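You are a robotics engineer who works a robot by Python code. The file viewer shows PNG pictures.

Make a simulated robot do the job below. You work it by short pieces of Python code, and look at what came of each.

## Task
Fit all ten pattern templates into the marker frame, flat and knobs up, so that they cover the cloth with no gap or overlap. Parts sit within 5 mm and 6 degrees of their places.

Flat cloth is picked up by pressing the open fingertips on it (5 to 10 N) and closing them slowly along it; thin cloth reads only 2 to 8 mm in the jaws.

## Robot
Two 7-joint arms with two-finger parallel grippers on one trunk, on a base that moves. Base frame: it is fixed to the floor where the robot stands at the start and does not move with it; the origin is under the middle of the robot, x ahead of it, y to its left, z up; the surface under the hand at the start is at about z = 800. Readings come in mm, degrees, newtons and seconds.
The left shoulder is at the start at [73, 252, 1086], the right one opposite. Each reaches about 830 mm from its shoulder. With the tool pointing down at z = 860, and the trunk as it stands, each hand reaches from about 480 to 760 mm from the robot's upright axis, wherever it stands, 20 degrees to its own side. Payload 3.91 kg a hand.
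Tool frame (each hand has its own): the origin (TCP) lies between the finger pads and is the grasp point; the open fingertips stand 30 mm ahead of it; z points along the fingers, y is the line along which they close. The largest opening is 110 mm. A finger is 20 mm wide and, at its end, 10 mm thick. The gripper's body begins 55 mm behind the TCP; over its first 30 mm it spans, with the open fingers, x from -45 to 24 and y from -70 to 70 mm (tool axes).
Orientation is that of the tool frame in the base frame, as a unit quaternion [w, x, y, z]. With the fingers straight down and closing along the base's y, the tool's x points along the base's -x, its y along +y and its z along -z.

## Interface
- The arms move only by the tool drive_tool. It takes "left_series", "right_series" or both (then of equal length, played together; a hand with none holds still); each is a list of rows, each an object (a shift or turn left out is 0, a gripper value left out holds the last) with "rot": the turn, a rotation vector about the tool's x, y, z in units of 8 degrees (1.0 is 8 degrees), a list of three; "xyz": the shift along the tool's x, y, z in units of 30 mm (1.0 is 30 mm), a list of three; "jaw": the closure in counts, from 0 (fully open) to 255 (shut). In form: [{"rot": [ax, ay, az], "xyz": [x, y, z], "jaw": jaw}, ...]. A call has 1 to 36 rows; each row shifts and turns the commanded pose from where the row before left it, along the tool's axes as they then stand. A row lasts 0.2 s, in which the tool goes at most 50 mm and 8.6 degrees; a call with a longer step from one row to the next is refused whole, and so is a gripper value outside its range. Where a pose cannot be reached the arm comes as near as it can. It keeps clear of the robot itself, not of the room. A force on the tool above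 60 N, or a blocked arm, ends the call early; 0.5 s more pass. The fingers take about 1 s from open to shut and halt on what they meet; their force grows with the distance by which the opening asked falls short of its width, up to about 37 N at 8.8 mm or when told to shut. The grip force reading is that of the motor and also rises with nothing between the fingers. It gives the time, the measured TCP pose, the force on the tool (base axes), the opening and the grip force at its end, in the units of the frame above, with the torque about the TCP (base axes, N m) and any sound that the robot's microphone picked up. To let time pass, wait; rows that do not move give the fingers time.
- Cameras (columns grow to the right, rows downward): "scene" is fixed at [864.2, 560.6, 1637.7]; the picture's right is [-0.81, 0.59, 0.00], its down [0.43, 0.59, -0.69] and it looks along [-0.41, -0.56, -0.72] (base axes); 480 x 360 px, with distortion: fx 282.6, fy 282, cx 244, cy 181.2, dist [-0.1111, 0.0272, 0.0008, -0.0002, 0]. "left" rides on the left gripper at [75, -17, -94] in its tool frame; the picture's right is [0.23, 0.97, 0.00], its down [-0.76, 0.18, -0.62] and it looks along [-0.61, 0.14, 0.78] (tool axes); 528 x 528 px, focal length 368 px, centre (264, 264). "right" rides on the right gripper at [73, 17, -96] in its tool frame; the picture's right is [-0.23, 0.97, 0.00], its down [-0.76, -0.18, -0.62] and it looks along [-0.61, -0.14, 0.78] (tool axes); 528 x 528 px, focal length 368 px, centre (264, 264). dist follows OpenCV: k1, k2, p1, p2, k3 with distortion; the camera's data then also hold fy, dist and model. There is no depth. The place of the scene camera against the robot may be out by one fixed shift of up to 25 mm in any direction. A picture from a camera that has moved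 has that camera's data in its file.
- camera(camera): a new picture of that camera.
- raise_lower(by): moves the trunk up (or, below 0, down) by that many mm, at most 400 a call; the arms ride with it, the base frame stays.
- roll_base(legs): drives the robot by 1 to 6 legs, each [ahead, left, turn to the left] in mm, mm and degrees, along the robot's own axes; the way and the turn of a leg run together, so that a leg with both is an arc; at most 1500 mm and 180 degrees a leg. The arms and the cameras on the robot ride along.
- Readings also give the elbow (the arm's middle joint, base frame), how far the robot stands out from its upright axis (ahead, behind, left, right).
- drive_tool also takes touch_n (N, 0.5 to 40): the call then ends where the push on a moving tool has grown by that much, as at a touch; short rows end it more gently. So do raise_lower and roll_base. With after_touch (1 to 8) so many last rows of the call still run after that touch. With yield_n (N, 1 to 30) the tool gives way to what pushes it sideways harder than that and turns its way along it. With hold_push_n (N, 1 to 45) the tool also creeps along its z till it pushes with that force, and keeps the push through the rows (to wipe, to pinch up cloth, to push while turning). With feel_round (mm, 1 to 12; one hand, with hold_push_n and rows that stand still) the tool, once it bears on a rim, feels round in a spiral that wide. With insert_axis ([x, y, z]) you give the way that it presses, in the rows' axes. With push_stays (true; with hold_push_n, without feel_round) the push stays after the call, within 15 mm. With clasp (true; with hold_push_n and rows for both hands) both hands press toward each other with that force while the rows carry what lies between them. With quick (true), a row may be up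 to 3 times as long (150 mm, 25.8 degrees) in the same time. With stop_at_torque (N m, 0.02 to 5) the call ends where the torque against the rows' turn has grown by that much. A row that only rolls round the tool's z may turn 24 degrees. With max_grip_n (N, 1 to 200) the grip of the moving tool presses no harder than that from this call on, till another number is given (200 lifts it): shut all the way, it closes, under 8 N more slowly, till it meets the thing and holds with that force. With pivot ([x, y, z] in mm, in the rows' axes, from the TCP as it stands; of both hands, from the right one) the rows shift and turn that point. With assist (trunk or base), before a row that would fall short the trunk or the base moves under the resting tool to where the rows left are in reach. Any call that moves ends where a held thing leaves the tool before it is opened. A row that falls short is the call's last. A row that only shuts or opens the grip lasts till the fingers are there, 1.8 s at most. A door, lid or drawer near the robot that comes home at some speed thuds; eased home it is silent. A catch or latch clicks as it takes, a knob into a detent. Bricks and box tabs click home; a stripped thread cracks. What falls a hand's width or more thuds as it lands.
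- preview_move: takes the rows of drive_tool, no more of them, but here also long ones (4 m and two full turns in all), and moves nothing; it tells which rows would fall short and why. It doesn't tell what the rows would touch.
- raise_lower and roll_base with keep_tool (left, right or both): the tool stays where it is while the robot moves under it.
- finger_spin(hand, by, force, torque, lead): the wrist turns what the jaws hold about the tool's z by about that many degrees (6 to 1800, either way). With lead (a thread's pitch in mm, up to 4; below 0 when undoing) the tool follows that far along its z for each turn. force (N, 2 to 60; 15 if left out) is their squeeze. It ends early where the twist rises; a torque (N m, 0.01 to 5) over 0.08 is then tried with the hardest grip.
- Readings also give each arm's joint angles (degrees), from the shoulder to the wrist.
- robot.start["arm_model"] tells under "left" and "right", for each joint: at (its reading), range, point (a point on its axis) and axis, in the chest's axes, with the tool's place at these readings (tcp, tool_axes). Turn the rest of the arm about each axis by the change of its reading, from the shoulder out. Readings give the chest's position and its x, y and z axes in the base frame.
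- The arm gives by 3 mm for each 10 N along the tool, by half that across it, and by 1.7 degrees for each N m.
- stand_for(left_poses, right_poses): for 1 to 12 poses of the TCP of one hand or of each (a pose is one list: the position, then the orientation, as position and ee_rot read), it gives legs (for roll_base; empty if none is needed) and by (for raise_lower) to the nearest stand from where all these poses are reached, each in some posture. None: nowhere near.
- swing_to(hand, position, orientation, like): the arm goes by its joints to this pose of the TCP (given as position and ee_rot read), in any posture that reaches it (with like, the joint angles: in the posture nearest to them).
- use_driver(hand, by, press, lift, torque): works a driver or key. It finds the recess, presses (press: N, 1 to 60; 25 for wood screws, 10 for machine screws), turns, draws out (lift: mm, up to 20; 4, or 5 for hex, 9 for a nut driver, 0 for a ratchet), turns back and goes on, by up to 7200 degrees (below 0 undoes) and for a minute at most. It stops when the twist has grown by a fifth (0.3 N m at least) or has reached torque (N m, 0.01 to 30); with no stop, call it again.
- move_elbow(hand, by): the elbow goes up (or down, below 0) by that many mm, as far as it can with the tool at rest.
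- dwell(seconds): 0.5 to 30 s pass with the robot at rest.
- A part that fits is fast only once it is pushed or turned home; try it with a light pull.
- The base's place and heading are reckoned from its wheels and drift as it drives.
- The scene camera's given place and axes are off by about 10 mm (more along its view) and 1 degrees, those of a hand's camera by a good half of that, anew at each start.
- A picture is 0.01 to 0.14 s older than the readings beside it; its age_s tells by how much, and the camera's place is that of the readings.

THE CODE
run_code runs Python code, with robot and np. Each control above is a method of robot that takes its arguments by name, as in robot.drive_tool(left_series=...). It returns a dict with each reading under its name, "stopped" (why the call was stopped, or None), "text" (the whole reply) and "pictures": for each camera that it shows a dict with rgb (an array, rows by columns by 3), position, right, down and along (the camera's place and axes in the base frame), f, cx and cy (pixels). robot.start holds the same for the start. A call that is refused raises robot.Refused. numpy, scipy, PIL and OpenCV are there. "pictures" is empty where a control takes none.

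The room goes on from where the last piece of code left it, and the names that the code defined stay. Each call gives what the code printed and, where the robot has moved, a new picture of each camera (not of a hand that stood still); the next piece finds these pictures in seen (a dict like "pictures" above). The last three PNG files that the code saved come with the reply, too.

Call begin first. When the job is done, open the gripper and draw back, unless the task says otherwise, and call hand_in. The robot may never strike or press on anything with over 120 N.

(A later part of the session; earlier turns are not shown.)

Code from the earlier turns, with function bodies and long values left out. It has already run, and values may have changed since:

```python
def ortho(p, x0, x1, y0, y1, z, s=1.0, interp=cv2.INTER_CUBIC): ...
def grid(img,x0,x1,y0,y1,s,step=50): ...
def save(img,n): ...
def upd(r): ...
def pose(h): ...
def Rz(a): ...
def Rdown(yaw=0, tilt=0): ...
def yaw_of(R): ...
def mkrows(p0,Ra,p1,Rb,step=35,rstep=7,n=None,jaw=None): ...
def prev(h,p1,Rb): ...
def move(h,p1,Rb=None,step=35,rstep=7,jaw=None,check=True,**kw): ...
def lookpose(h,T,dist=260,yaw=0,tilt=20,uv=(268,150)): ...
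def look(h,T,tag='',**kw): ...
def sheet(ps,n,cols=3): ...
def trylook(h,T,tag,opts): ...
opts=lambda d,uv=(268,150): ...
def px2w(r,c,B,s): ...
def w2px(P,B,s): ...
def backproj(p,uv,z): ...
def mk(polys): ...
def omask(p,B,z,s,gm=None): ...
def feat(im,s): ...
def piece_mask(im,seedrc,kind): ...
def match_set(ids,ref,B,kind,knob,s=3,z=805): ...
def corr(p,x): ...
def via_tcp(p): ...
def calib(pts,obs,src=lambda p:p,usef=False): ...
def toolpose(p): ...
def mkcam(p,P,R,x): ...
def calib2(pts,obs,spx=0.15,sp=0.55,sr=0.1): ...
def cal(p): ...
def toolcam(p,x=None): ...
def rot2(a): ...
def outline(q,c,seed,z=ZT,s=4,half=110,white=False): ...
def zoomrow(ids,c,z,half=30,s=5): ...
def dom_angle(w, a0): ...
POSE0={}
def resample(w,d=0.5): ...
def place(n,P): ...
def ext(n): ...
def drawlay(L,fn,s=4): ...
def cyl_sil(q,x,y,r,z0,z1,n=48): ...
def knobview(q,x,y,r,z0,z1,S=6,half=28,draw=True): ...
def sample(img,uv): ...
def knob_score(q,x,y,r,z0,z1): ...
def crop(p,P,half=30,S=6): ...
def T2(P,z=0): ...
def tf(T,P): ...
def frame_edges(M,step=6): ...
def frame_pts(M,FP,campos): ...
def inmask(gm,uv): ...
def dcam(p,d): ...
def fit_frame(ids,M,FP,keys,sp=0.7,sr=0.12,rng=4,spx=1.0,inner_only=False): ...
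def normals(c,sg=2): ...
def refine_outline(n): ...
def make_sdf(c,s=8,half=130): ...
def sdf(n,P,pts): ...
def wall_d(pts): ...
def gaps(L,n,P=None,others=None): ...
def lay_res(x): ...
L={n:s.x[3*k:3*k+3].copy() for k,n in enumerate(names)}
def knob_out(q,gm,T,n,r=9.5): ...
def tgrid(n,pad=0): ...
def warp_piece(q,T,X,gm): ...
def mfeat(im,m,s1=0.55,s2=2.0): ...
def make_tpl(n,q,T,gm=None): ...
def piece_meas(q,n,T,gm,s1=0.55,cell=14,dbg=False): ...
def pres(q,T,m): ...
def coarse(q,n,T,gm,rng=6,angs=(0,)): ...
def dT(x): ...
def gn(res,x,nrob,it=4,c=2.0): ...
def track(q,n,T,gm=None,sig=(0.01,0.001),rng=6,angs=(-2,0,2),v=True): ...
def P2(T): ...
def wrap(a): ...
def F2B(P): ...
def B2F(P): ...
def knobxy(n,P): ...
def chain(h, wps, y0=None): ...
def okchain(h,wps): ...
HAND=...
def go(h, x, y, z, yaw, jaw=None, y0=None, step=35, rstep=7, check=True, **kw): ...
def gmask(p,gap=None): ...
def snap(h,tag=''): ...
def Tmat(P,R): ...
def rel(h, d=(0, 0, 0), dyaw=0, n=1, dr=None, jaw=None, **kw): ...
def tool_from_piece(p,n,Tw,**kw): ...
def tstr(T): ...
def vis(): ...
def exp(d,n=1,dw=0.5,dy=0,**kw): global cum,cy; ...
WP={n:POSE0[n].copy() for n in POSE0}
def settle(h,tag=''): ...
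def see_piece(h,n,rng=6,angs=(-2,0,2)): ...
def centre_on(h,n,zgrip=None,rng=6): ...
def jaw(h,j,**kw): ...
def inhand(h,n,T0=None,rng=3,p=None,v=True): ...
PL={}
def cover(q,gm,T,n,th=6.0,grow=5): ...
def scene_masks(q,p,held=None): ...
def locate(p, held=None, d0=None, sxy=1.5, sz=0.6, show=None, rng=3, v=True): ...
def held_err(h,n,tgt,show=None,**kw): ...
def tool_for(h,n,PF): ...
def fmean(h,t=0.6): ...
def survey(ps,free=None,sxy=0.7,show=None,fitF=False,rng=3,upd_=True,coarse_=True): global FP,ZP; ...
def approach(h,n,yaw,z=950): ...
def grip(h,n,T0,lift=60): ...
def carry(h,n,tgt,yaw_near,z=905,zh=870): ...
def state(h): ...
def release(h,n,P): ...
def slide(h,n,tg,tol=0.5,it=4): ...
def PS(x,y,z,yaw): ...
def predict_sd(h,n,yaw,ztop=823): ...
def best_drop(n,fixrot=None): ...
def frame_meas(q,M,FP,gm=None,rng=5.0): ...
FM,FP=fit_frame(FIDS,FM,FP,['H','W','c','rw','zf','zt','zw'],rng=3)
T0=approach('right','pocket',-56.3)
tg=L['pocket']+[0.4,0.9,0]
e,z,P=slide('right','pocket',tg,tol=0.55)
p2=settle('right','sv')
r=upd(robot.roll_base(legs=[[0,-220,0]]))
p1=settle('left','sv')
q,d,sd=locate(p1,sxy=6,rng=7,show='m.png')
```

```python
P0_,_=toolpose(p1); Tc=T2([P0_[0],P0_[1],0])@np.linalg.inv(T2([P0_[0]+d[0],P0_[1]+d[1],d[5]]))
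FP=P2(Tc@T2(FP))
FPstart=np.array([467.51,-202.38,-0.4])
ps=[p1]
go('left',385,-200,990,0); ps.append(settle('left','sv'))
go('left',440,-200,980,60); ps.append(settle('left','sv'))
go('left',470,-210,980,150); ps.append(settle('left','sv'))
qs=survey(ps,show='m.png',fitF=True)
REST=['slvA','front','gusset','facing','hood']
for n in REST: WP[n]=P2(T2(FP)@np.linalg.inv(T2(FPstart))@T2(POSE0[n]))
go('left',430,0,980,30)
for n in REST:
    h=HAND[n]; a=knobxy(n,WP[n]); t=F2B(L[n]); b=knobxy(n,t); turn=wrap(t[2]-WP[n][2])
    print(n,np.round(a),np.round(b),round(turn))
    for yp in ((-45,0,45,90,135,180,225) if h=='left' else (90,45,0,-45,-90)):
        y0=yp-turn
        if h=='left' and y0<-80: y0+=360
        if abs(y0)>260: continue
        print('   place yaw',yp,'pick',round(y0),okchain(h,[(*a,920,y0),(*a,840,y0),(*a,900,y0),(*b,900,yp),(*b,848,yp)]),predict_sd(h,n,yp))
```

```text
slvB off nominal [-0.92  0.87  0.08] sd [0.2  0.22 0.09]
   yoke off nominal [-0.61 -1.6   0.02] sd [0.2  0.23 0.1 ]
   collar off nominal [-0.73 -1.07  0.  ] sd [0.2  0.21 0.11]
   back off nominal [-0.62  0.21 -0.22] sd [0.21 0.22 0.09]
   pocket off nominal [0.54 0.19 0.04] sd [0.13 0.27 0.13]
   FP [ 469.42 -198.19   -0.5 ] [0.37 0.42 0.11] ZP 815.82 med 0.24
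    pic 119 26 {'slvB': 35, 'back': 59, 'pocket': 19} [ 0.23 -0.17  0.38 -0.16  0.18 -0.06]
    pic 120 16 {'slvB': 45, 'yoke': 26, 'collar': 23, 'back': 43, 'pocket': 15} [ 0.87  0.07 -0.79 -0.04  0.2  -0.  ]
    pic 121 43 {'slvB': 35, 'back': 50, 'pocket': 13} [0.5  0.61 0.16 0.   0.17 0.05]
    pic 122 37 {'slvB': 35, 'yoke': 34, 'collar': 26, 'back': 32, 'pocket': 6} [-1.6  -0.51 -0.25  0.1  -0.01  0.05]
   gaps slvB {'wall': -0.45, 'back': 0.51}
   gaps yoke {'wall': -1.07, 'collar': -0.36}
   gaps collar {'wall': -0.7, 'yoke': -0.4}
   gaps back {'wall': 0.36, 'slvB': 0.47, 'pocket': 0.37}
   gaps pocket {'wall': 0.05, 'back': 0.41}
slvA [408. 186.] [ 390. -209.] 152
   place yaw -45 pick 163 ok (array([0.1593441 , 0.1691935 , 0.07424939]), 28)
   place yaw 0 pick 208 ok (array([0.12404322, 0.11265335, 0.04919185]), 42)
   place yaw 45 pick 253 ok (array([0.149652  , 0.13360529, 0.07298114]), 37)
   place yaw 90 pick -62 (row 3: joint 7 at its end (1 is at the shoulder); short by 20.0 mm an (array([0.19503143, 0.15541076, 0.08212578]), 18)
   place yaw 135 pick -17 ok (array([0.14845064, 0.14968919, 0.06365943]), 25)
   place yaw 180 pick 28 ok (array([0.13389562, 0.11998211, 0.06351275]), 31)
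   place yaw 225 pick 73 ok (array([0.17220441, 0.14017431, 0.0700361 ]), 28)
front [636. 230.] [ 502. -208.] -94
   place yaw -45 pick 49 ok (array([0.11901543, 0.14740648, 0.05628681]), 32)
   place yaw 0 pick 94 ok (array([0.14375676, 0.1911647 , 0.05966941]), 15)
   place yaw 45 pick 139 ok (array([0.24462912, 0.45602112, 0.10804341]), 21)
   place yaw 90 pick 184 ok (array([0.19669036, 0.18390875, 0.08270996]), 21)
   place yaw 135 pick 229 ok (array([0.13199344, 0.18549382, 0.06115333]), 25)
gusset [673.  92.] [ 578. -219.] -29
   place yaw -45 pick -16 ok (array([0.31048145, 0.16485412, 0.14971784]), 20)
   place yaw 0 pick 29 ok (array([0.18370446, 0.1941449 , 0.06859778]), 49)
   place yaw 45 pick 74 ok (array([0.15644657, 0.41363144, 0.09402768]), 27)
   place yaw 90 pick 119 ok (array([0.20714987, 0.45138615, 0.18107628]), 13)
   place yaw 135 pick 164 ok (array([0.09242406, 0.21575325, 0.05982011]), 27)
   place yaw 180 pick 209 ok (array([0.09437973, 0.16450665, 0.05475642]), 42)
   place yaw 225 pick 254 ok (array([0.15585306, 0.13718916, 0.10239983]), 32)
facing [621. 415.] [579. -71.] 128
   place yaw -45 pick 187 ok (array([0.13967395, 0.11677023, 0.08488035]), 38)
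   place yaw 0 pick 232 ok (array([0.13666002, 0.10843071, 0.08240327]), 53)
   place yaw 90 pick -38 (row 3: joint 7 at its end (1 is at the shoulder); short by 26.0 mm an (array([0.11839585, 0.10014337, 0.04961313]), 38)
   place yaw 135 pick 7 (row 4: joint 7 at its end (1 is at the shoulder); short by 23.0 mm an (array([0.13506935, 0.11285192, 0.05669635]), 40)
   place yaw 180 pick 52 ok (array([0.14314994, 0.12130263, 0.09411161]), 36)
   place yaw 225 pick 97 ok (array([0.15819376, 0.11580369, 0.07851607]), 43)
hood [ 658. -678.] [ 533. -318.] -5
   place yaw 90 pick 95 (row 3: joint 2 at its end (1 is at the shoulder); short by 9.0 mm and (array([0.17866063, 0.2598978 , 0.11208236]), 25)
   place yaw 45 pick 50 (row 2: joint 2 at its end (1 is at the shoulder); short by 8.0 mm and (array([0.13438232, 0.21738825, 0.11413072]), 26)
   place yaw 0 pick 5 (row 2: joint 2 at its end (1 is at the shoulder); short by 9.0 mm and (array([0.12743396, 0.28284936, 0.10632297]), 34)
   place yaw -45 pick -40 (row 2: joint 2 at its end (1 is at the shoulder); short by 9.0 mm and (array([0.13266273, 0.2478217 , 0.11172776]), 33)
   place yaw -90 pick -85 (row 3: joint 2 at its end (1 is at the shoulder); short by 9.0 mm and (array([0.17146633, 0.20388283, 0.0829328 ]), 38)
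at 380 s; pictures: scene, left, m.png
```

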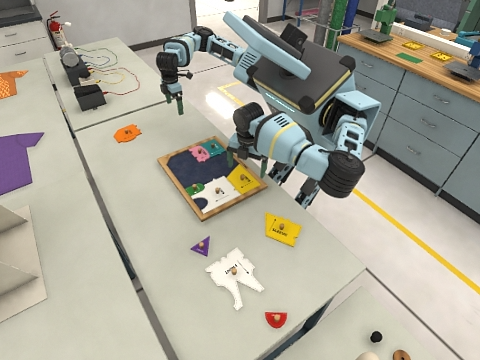

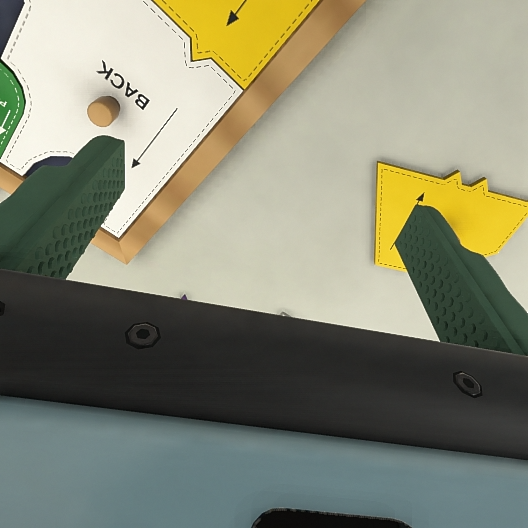

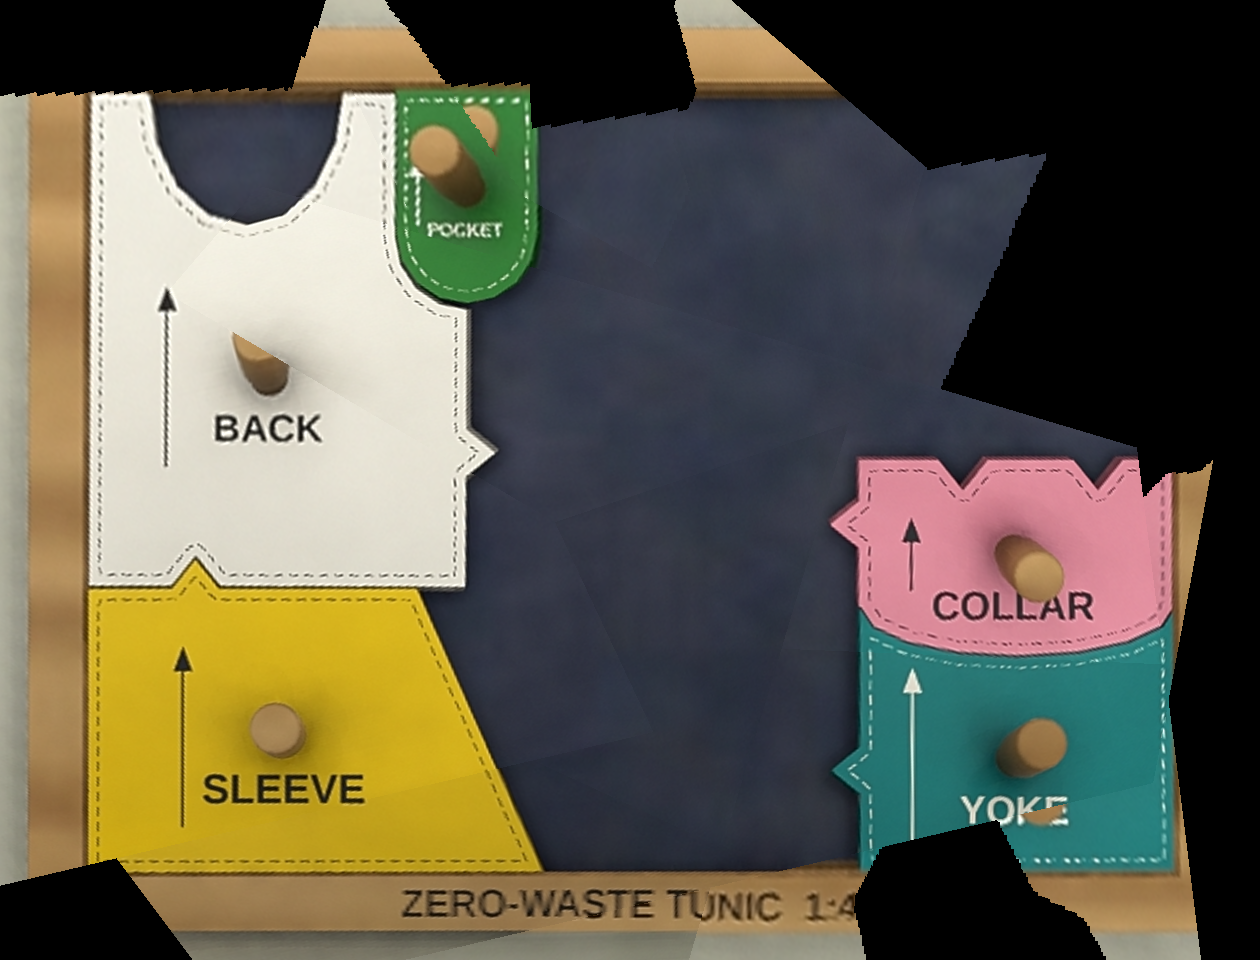

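```python
tgA=best_drop('slvA')
T0=approach('left','slvA',208.2)
```

```text
drop slvA [-0.12 -0.81  0.  ] {'wall': 0.4, 'slvB': 2.29, 'yoke': 0.83, 'collar': 0.9, 'back': 0.1}
  track slvA: cells 41 med 0.02mm pos [407.09 187.26 805.93] rot [   0.05   -0.21 -151.85] sd [0.04 0.03 0.1  0.13 0.12 0.04]
  knob from TCP [  0.15  -0.19 -80.48] tool [ 407.    187.3   886.41 -151.71   -0.05    0.29]
  track slvA: cells 38 med 0.02mm pos [407.28 186.93 805.29] rot [   0.06   -0.15 -151.8 ] sd [0.04 0.03 0.09 0.13 0.1  0.04]
  knob from TCP [ -0.01  -0.28 -58.55] tool [ 407.35  187.06  863.84 -152.13   -0.08    0.28]
  track slvA: cells 37 med 0.02mm pos [406.25 186.26 806.09] rot [   0.04   -0.12 -151.81] sd [0.04 0.03 0.08 0.12 0.09 0.04]
  knob from TCP [  0.24  -0.16 -33.58] tool [ 406.07  186.28  839.68 -152.17   -0.07    0.34]
at 390 s; pictures: scene, left
```

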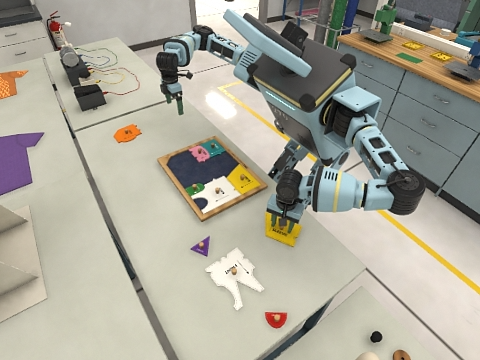

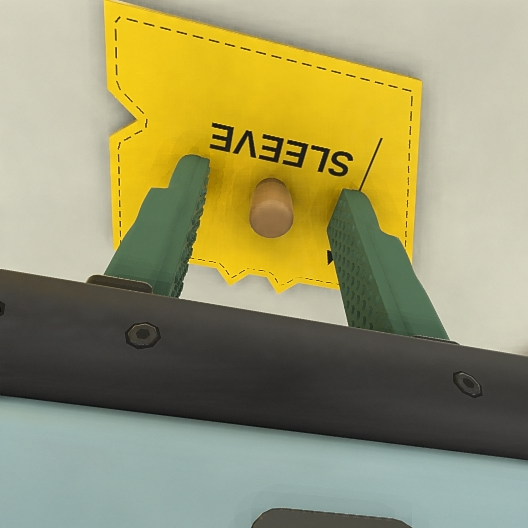

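```python
def hover(h,n,tg,zh=823,tol=0.45,it=5,show='m.png'):
    e,z,tl,P=held_err(h,n,tg)
    for k in range(it):
        dr=np.r_[np.where(np.abs(tl)>0.3,-tl,0),-e[2] if abs(e[2])>0.27 else 0]
        sh=np.cross(np.radians(dr),[0,0,-34.5])[:2]
        dz=zh-z if abs(zh-z)>0.8 else 0
        if np.hypot(*e[:2])<tol and not dr.any() and dz==0: break
        g=1.0 if k<2 else 0.7
        rel(h,(-g*e[0]-sh[0],-g*e[1]-sh[1],dz),dr=dr,n=max(1,int(abs(dz)/4)),touch_n=4 if z<830 else 10)
        e,z,tl,P=held_err(h,n,tg,show=show)
    print('  hover off nominal',np.round(P-L[n],2),{m:float(round(float(d.min()),2)) for m,d in gaps(PL,n,P).items() if d.min()<4})
    return e,z,tl,P
grip('left','slvA',T0)
tg=L['slvA']+[-0.55,-0.5,0.08]
carry('left','slvA',tg,0,zh=872)
e,z,tl,P=hover('left','slvA',tg)
```

```text
in hand [ -0.03   0.43 -33.5 ] rot zyx [ 0.35 -0.36  0.3 ] gap 14.7 grip 22.3 F [0.11, 0.1, -0.01]
  in hand [ -0.03   0.43 -33.5 ] rot zyx [ 0.36 -0.35  0.29] gap 14.7 grip 22.5 F [-0.21, 0.3, -0.67]
  locate: inner 0 outer 3 {'slvB': 14, 'yoke': 14, 'collar': 15, 'back': 6} d [ 0.4  -0.58 -0.55  0.02  0.04 -0.01] sd [0.1  0.13 0.09 0.05 0.08 0.04] med 0.2
  slvA err [ 0.12 -0.63 -0.19] top z 838.33 tilt [ 0.03 -0.4 ] F [0.12, -0.09, -0.69]
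  locate: inner 0 outer 2 {'slvB': 17, 'yoke': 14, 'collar': 11, 'back': 5} d [-0.31 -0.52  0.42  0.03 -0.01  0.01] sd [0.09 0.1  0.08 0.05 0.08 0.04] med 0.2
  slvA err [ 0.37 -0.61 -0.17] top z 823.0 tilt [ 0.36 -0.01] F [-0.26, -0.32, -0.85]
  locate: inner 0 outer 2 {'slvB': 16, 'yoke': 14, 'collar': 11, 'back': 5} d [ 0.11 -0.08  0.53  0.04  0.03  0.07] sd [0.09 0.1  0.08 0.05 0.08 0.04] med 0.18
  slvA err [ 0.38 -0.59 -0.16] top z 822.77 tilt [-0.06  0.24] F [0.14, -0.11, -0.68]
  locate: inner 0 outer 3 {'slvB': 16, 'yoke': 14, 'collar': 11, 'back': 5} d [ 1.02  0.19 -0.57  0.05  0.03  0.05] sd [0.09 0.1  0.08 0.05 0.08 0.04] med 0.18
  slvA err [-0.38 -0.01 -0.16] top z 823.57 tilt [-0.05  0.25] F [0.22, -0.21, -0.5]
  hover off nominal [-0.93 -0.51 -0.08] {'wall': -0.47, 'slvB': 1.72, 'yoke': 1.1, 'collar': 1.15, 'back': 0.81}
at 407 s; pictures: scene, left, m.png
```

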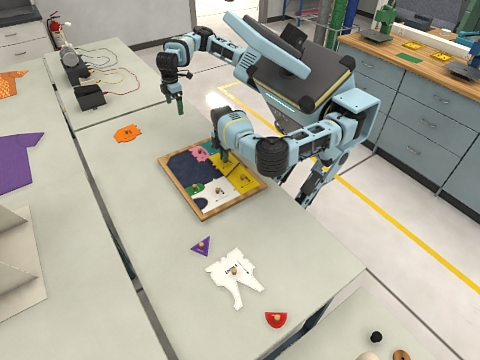

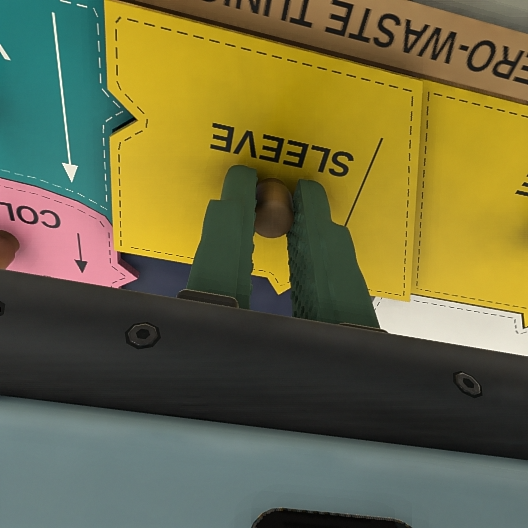

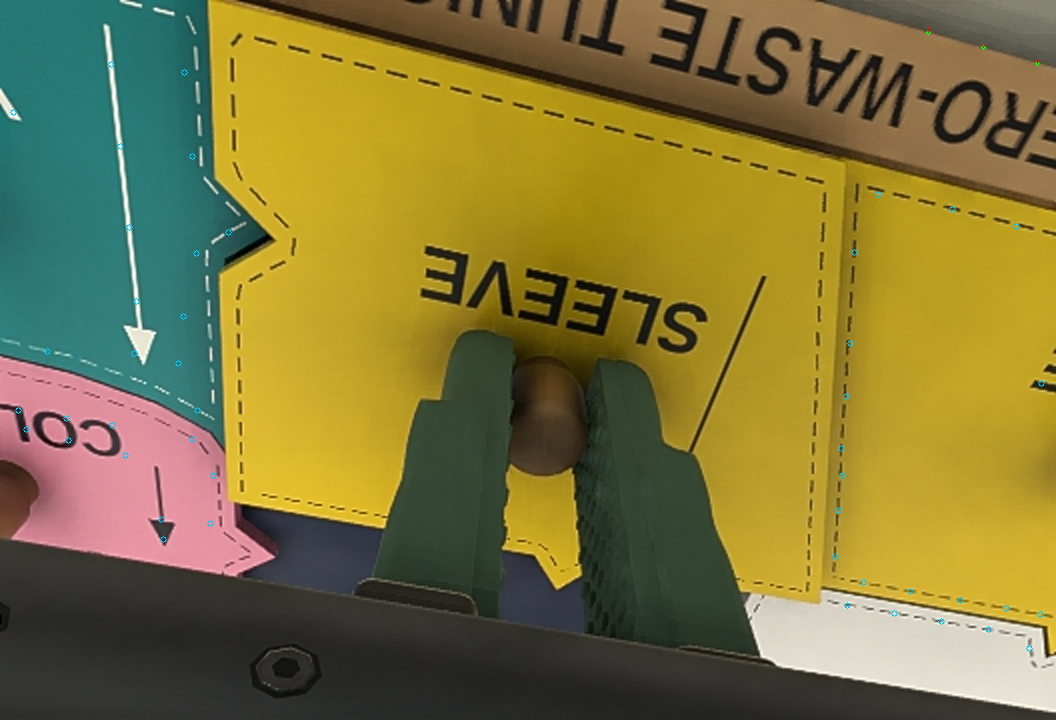

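```python
r=rel('left',(0,0,-9),n=12,touch_n=4)
e,z,tl,P=held_err('left','slvA',L['slvA'],show='m.png'); state('left')
```

```text
locate: inner 0 outer 2 {'slvB': 15, 'yoke': 14, 'collar': 9, 'back': 6} d [-0.03 -0.25 -0.27 -0.02  0.04  0.02] sd [0.08 0.09 0.08 0.05 0.08 0.04] med 0.18
  slvA err [-0.45 -0.99  0.11] top z 815.39 tilt [ 0.08 -0.25] F [1.29, 0.95, 1.26]
   F [1.43 0.66 1.93] M [0.05, -0.07, 0.06]
at 411 s; pictures: scene, left, m.png
```

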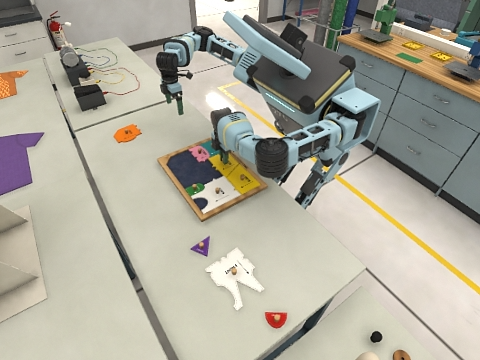

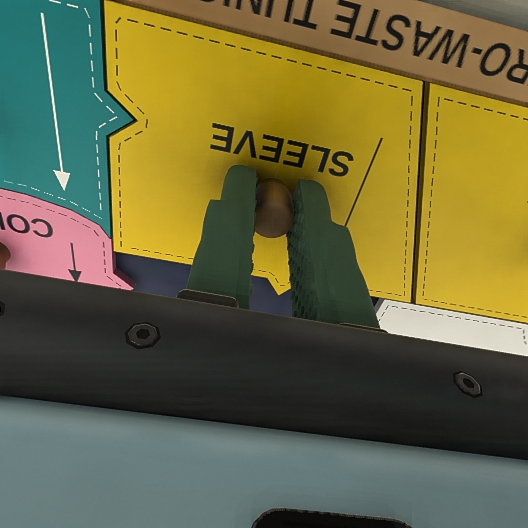

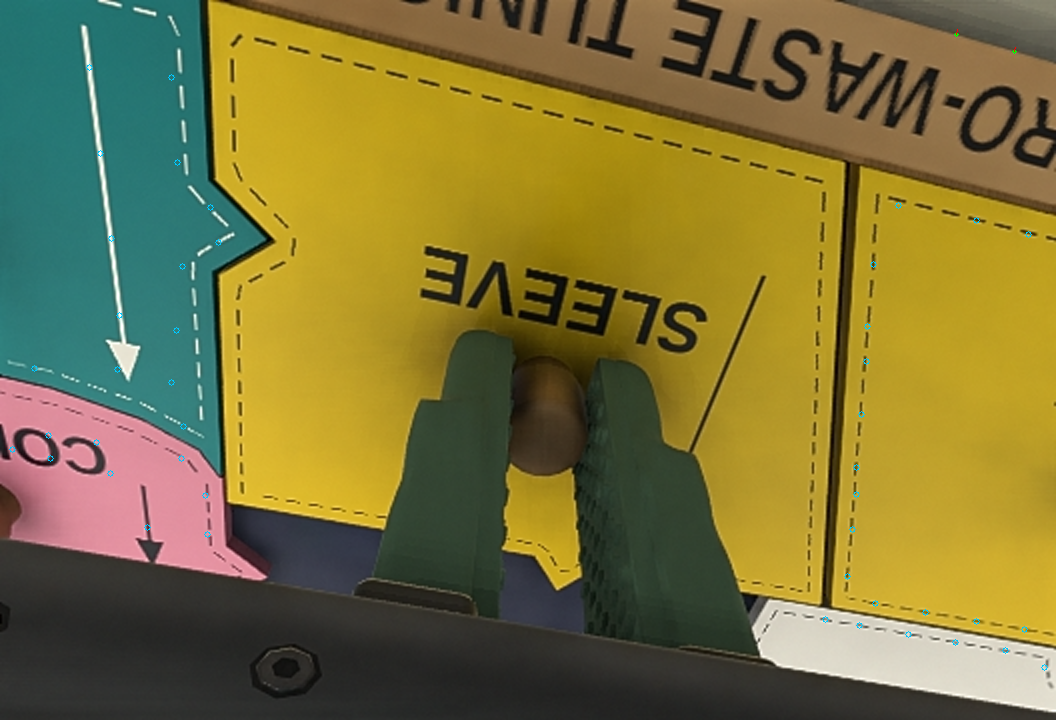

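```python
release('left','slvA',P)
go('left',400,-200,960,0,jaw=0); p1=settle('left','sv')
go('left',470,-210,970,150); p2=settle('left','sv')
go('left',500,-200,960,90); p3=settle('left','sv')
qs=survey([p1,p2,p3],show='m.png',fitF=True)
tgF=best_drop('front')
for yp in (-60,-45,-30,-15,0,150,180): print(yp,predict_sd('left','front',yp))
```

```text
slvB off nominal [-0.94  1.    0.03] sd [0.18 0.66 0.09]
   yoke off nominal [-0.8  -1.64 -0.02] sd [0.26 0.66 0.11]
   collar off nominal [-0.84 -1.17 -0.06] sd [0.26 0.65 0.11]
   back off nominal [-0.52  0.15 -0.24] sd [0.18 0.65 0.09]
   pocket off nominal [0.63 0.13 0.04] sd [0.12 0.67 0.15]
   slvA off nominal [-0.74 -0.89  0.03] sd [0.13 0.66 0.09]
   FP [ 469.3  -198.42   -0.5 ] [0.43 0.77 0.12] ZP 815.38 med 0.21
    pic 133 4 {'slvB': 42, 'yoke': 15, 'collar': 19, 'back': 33, 'pocket': 12, 'slvA': 41} [ 0.7  -0.4   0.11 -0.02  0.23 -0.06]
    pic 134 18 {'slvB': 34, 'yoke': 29, 'collar': 28, 'back': 27, 'pocket': 6, 'slvA': 49} [-0.42 -0.15 -0.8   0.11  0.03 -0.03]
    pic 135 27 {'slvB': 28, 'yoke': 3, 'back': 44, 'pocket': 14, 'slvA': 41} [-0.28  0.55  0.14 -0.06  0.1   0.07]
   gaps slvB {'wall': -0.51, 'back': 0.47, 'slvA': 2.25}
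   gaps yoke {'wall': -1.09, 'collar': -0.3, 'slvA': 1.16}
   gaps collar {'wall': -0.79, 'yoke': -0.33, 'slvA': 0.97}
   gaps back {'wall': 0.4, 'slvB': 0.46, 'pocket': 0.33, 'slvA': 0.77}
   gaps pocket {'wall': -0.04, 'back': 0.35}
   gaps slvA {'wall': -0.22, 'slvB': 2.27, 'yoke': 1.12, 'collar': 0.93, 'back': 0.84}
  drop front [-0.43 -0.83  0.  ] {'wall': 0.7, 'collar': 0.58, 'back': 1.11, 'pocket': 1.63, 'slvA': 0.63}
-60 (array([0.10901268, 0.11367552, 0.05115977]), 37)
-45 (array([0.10725803, 0.1248198 , 0.04699159]), 38)
-30 (array([0.11685571, 0.13491065, 0.04845393]), 37)
-15 (array([0.13905186, 0.16353762, 0.05436661]), 30)
0 (array([0.12665821, 0.16170722, 0.05565117]), 18)
150 (array([0.14752753, 0.16274455, 0.06185047]), 26)
180 (array([0.13794342, 0.14473422, 0.05843074]), 24)
at 423 s; pictures: scene, left, m.png
```

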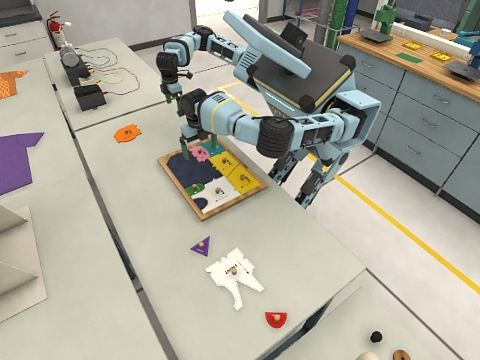

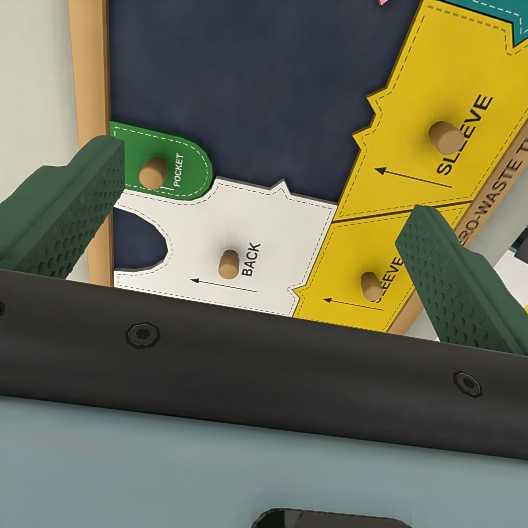

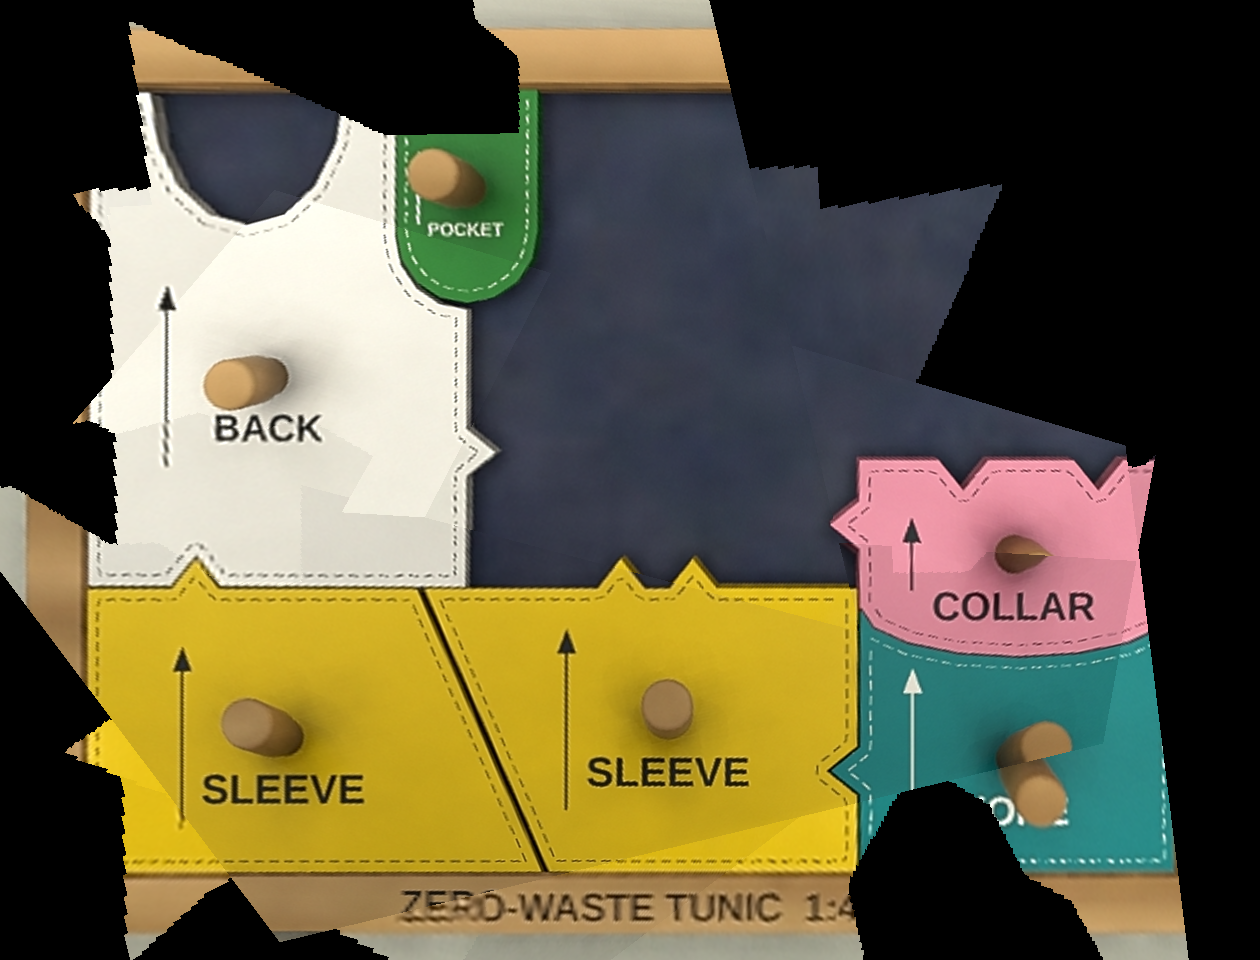

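```python
T0=approach('left','front',53.6)
```

```text
track front: cells 48 med 0.02mm pos [635.41 229.51 805.94] rot [ 0.03 -0.08 93.22] sd [0.04 0.03 0.1  0.11 0.08 0.03]
  knob from TCP [ -0.93   1.18 -79.26] tool [636.24 228.66 885.2   53.83   0.03   0.15]
  track front: cells 44 med 0.02mm pos [636.2  228.47 805.61] rot [-0.08 -0.09 93.24] sd [0.04 0.03 0.09 0.11 0.08 0.04]
  knob from TCP [ -0.27  -0.35 -58.24] tool [636.38 229.14 863.85  53.86  -0.04   0.12]
  track front: cells 40 med 0.03mm pos [635.52 229.56 805.1 ] rot [-0.05 -0.09 93.29] sd [0.04 0.03 0.08 0.1  0.09 0.04]
  knob from TCP [ -0.16  -0.23 -34.1 ] tool [635.59 230.11 839.2   53.89  -0.01   0.14]
at 431 s; pictures: scene, left
```

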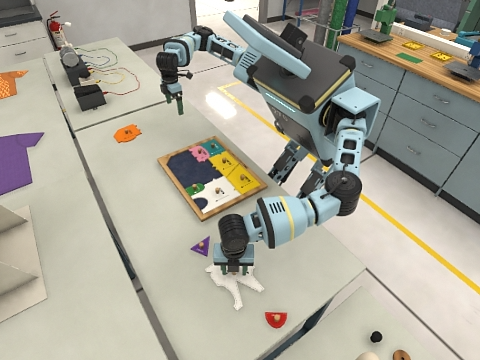

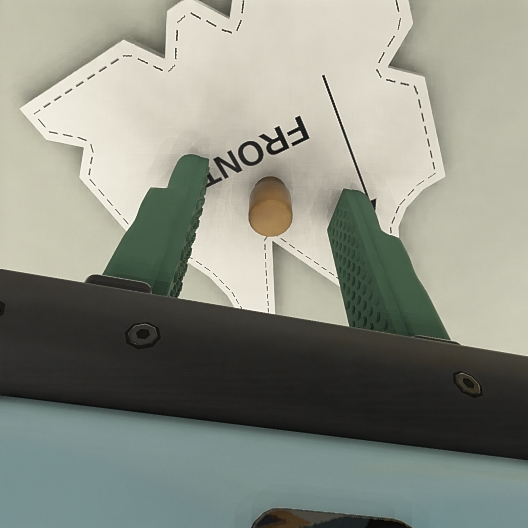

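```python
grip('left','front',T0)
tg=L['front']+[-0.3,-0.7,0.0]
carry('left','front',tg,-40,zh=872)
e,z,tl,P=hover('left','front',tg,zh=822,tol=0.42)
```

```text
in hand [ -0.63   0.24 -34.23] rot zyx [39.39  0.07  0.  ] gap 14.8 grip 22.4 F [0.2, -0.39, 0.14]
  in hand [ -0.62   0.24 -34.23] rot zyx [39.39  0.06  0.  ] gap 14.8 grip 22.3 F [-0.34, -0.04, -1.02]
  locate: inner 0 outer 5 {'collar': 10, 'back': 8, 'pocket': 16, 'slvA': 7} d [-0.19 -0.72 -1.09 -0.01  0.06 -0.08] sd [0.13 0.14 0.09 0.08 0.08 0.04] med 0.19
  front err [-1.64 -0.99 -0.38] top z 837.05 tilt [-0.15  0.09] F [-0.4, -0.24, -0.83]
  locate: inner 0 outer 5 {'collar': 9, 'back': 10, 'pocket': 17, 'slvA': 6} d [ 0.13 -0.13 -0.82 -0.01  0.04 -0.04] sd [0.1  0.12 0.08 0.08 0.08 0.04] med 0.16
  front err [0.69 0.35 0.09] top z 823.17 tilt [-0.16  0.15] F [0.36, 0.4, -0.6]
  locate: inner 0 outer 5 {'collar': 9, 'back': 10, 'pocket': 17, 'slvA': 6} d [ 0.19 -1.63 -0.54  0.01  0.04  0.01] sd [0.1  0.12 0.08 0.08 0.08 0.04] med 0.15
  front err [ 0.05 -0.57  0.08] top z 821.86 tilt [-0.17  0.15] F [-0.25, -0.1, -1.31]
  locate: inner 0 outer 4 {'collar': 10, 'back': 9, 'pocket': 17, 'slvA': 6} d [ 0.67 -0.52 -1.56  0.    0.05 -0.02] sd [0.1  0.12 0.08 0.08 0.08 0.04] med 0.16
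  front err [0.02 0.23 0.09] top z 821.48 tilt [-0.17  0.17] F [0.08, -0.16, -0.7]
  hover off nominal [-0.28 -0.47  0.09] {'wall': 0.45, 'collar': 0.56, 'back': 0.86, 'pocket': 1.13, 'slvA': 0.52}
at 445 s; pictures: scene, left, m.png
```

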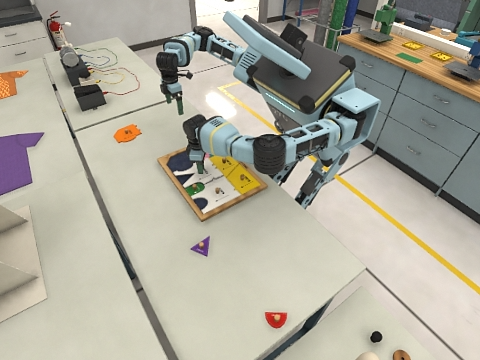

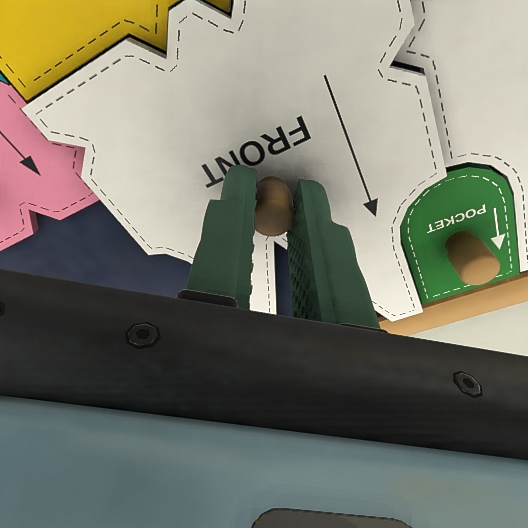

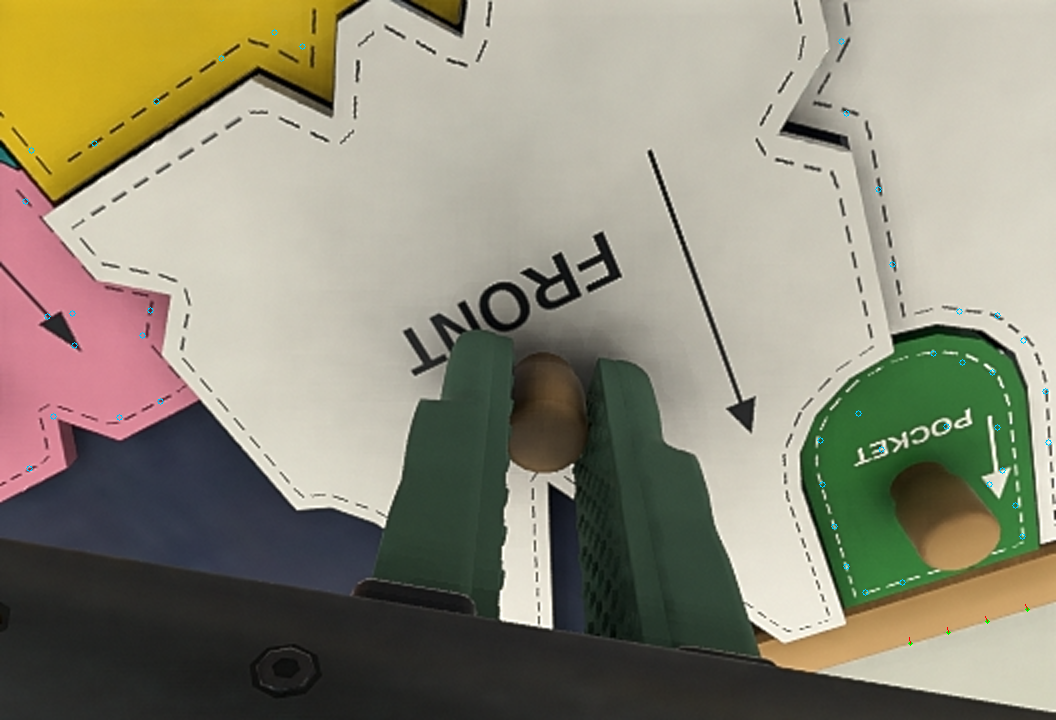

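```python
r=rel('left',(0,0,-7),n=10,touch_n=4)
e,z,tl,P=held_err('left','front',L['front'],show='m.png'); state('left')
```

```text
locate: inner 0 outer 3 {'collar': 10, 'back': 8, 'pocket': 17, 'slvA': 6} d [ 0.36 -1.53 -1.02 -0.02  0.04 -0.02] sd [0.08 0.1  0.07 0.08 0.08 0.04] med 0.16
  front err [-0.18 -0.53  0.13] top z 815.06 tilt [-0.01  0.02] F [0.11, -0.07, 2.69]
   F [-0.04 -0.28  2.48] M [0.02, -0.08, -0.01]
at 449 s; pictures: scene, left, m.png
```

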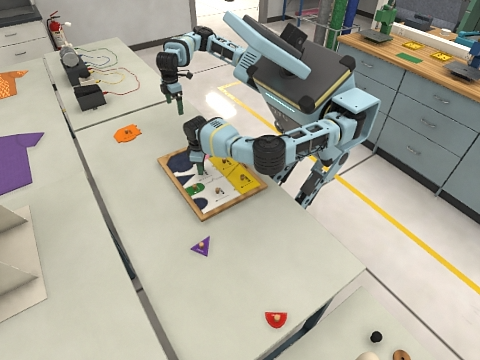

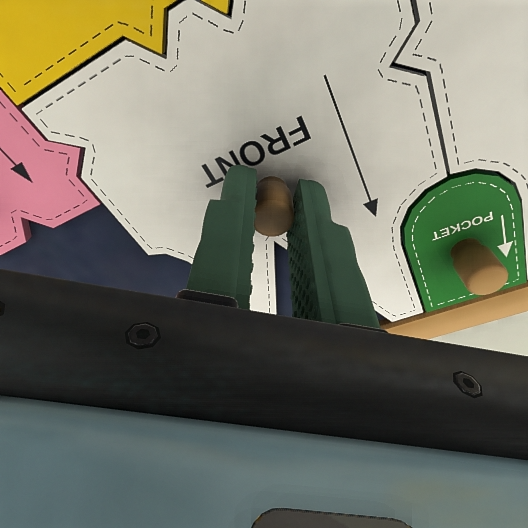

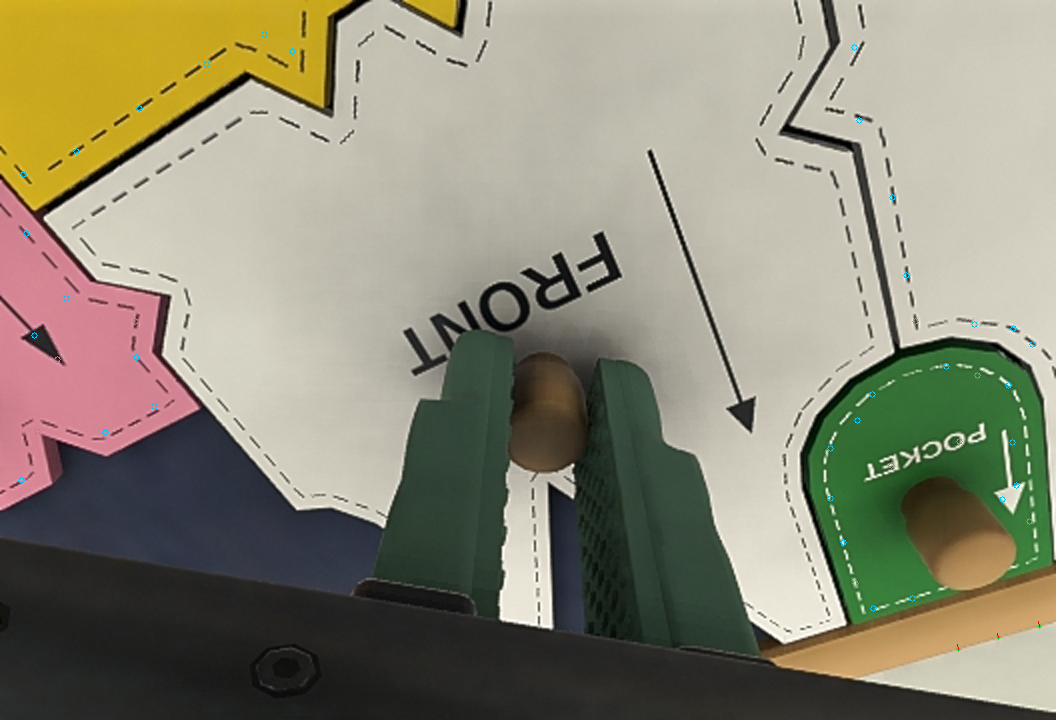

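```python
rel('left',(-0.45,0.75,0.8),touch_n=4)
e,z,tl,P=held_err('left','front',L['front']); state('left')
release('left','front',P)
go('left',470,-210,960,0,jaw=0); p1=settle('left','sv')
go('left',510,-220,965,160); p2=settle('left','sv')
go('left',520,-200,960,90); p3=settle('left','sv')
qs=survey([p1,p2,p3],show='m.png',fitF=True)
tgG=best_drop('gusset'); tgFa=best_drop('facing')
for yp in (-45,-20,0,20,45,90,135,180): print(yp,predict_sd('left','gusset',yp))
```

```text
locate: inner 0 outer 3 {'collar': 10, 'back': 8, 'pocket': 18, 'slvA': 6} d [-0.08 -2.31 -1.12  0.06  0.06  0.03] sd [0.09 0.11 0.08 0.09 0.08 0.04] med 0.18
  front err [-0.9   0.11  0.24] top z 815.1 tilt [0.09 0.03] F [0.45, -0.21, 0.27]
   F [ 0.37  0.34 -0.1 ] M [0.06, -0.05, -0.01]
   slvB off nominal [-1.32  1.42 -0.01] sd [0.15 0.24 0.08]
   yoke off nominal [-1.2  -1.24 -0.04] sd [0.21 0.24 0.11]
   collar off nominal [-1.18 -0.8  -0.07] sd [0.2  0.21 0.1 ]
   back off nominal [-0.79  0.65 -0.24] sd [0.15 0.21 0.06]
   pocket off nominal [ 0.42  0.6  -0.07] sd [0.12 0.22 0.1 ]
   slvA off nominal [-1.08 -0.18  0.25] sd [0.12 0.23 0.06]
   front off nominal [-1.35  0.61  0.15] sd [0.12 0.2  0.06]
   FP [ 470.35 -198.8    -0.47] [0.43 0.47 0.1 ] ZP 815.47 med 0.23
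    pic 147 53 {'slvB': 10, 'collar': 15, 'back': 40, 'pocket': 18, 'slvA': 17, 'front': 66} [ 0.3   0.39 -0.43 -0.14  0.06  0.01]
    pic 148 16 {'slvB': 14, 'yoke': 22, 'collar': 27, 'back': 30, 'pocket': 12, 'slvA': 49, 'front': 56} [-0.34 -0.7  -0.4   0.03 -0.04 -0.01]
    pic 149 29 {'slvB': 20, 'yoke': 3, 'back': 46, 'pocket': 17, 'slvA': 35, 'front': 57} [ 0.04  0.31 -0.02 -0.08  0.02  0.01]
   gaps slvB {'wall': -0.93, 'back': 0.62, 'slvA': 1.78}
   gaps yoke {'wall': -0.69, 'collar': -0.28, 'slvA': 1.08}
   gaps collar {'wall': -0.41, 'yoke': -0.29, 'slvA': 1.46, 'front': 1.39}
   gaps back {'wall': -0.1, 'slvB': 0.61, 'pocket': 0.37, 'slvA': 1.13, 'front': 0.46}
   gaps pocket {'wall': 0.14, 'back': 0.43, 'front': 0.37}
   gaps slvA {'wall': -0.62, 'slvB': 1.79, 'yoke': 1.05, 'collar': 1.43, 'back': 1.19, 'front': -0.07}
   gaps front {'wall': 1.45, 'collar': 1.39, 'back': 0.47, 'pocket': 0.35, 'slvA': -0.03}
  drop gusset [-0.48  0.81  0.  ] {'wall': 0.92, 'front': 0.81}
  drop facing [-0.45  0.31  0.  ] {'wall': 0.71, 'back': 0.54}
-45 (array([0.16022989, 0.11046626, 0.08246622]), 38)
-20 (array([0.12482495, 0.08237703, 0.05324024]), 56)
0 (array([0.12926018, 0.0835263 , 0.0538151 ]), 69)
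20 (array([0.13171801, 0.08579569, 0.05441055]), 58)
45 (array([0.12947049, 0.10212129, 0.06039194]), 45)
90 (array([0.15239037, 0.12166403, 0.06446461]), 34)
135 (array([0.09297068, 0.1167523 , 0.04231923]), 41)
180 (array([0.09480368, 0.10234436, 0.04615869]), 49)
at 465 s; pictures: scene, left, m.png
```

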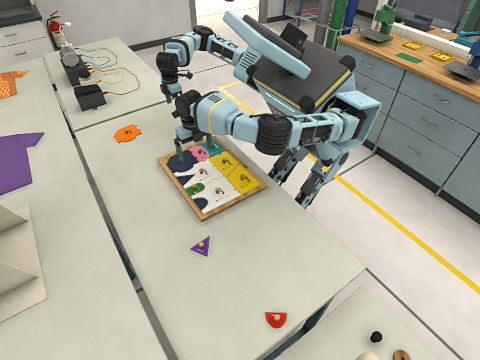

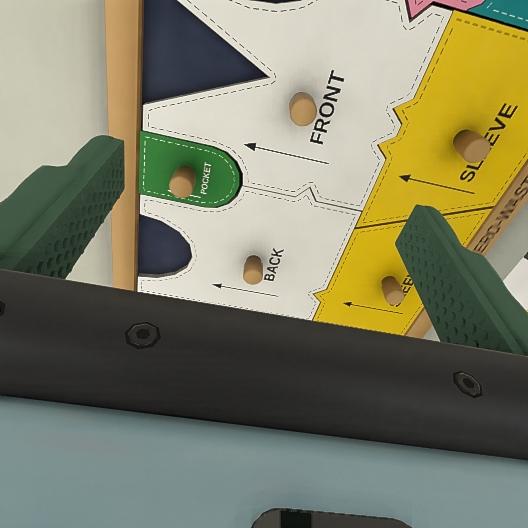

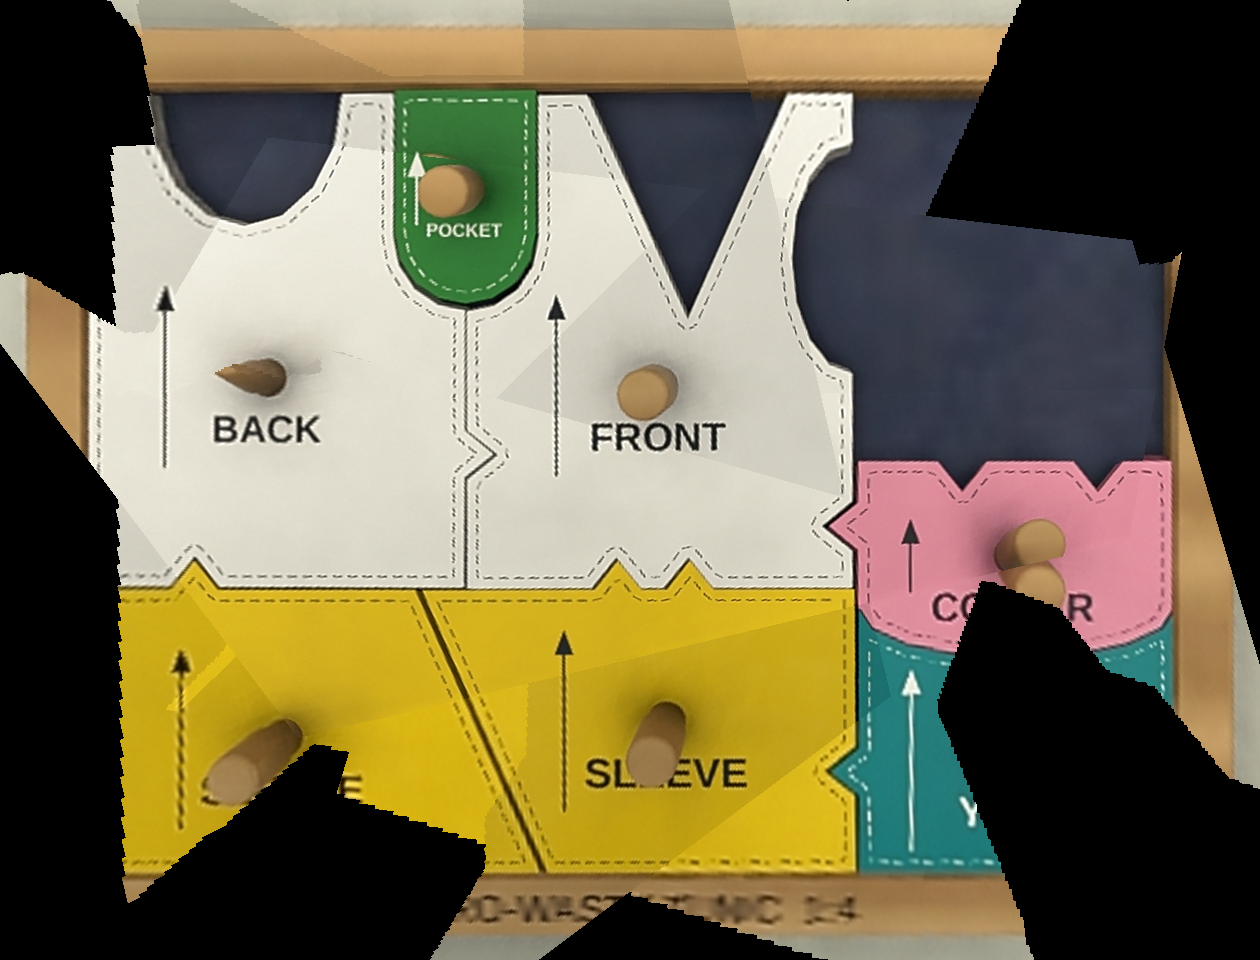

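```python
T0=approach('left','gusset',29.5)
```

```text
track gusset: cells 13 med 0.04mm pos [669.18  90.99 805.47] rot [ 0.03 -0.02 29.37] sd [0.14 0.06 0.37 0.25 0.27 0.12]
  knob from TCP [ -0.79   1.22 -78.17] tool [673.11  91.57 883.64  29.65  -0.23   0.25]
  track gusset: cells 13 med 0.02mm pos [668.77  91.33 806.12] rot [ 0.01 -0.   29.43] sd [0.14 0.06 0.33 0.24 0.27 0.12]
  knob from TCP [ -0.44   0.05 -57.36] tool [672.34  93.08 863.47  29.14  -0.23   0.21]
  track gusset: cells 12 med 0.03mm pos [668.05  90.95 806.61] rot [ 0.02 -0.03 29.43] sd [0.15 0.06 0.32 0.24 0.26 0.13]
  knob from TCP [  0.23  -0.14 -35.27] tool [670.96  92.89 841.88  29.17  -0.2    0.26]
at 472 s; pictures: scene, left
```

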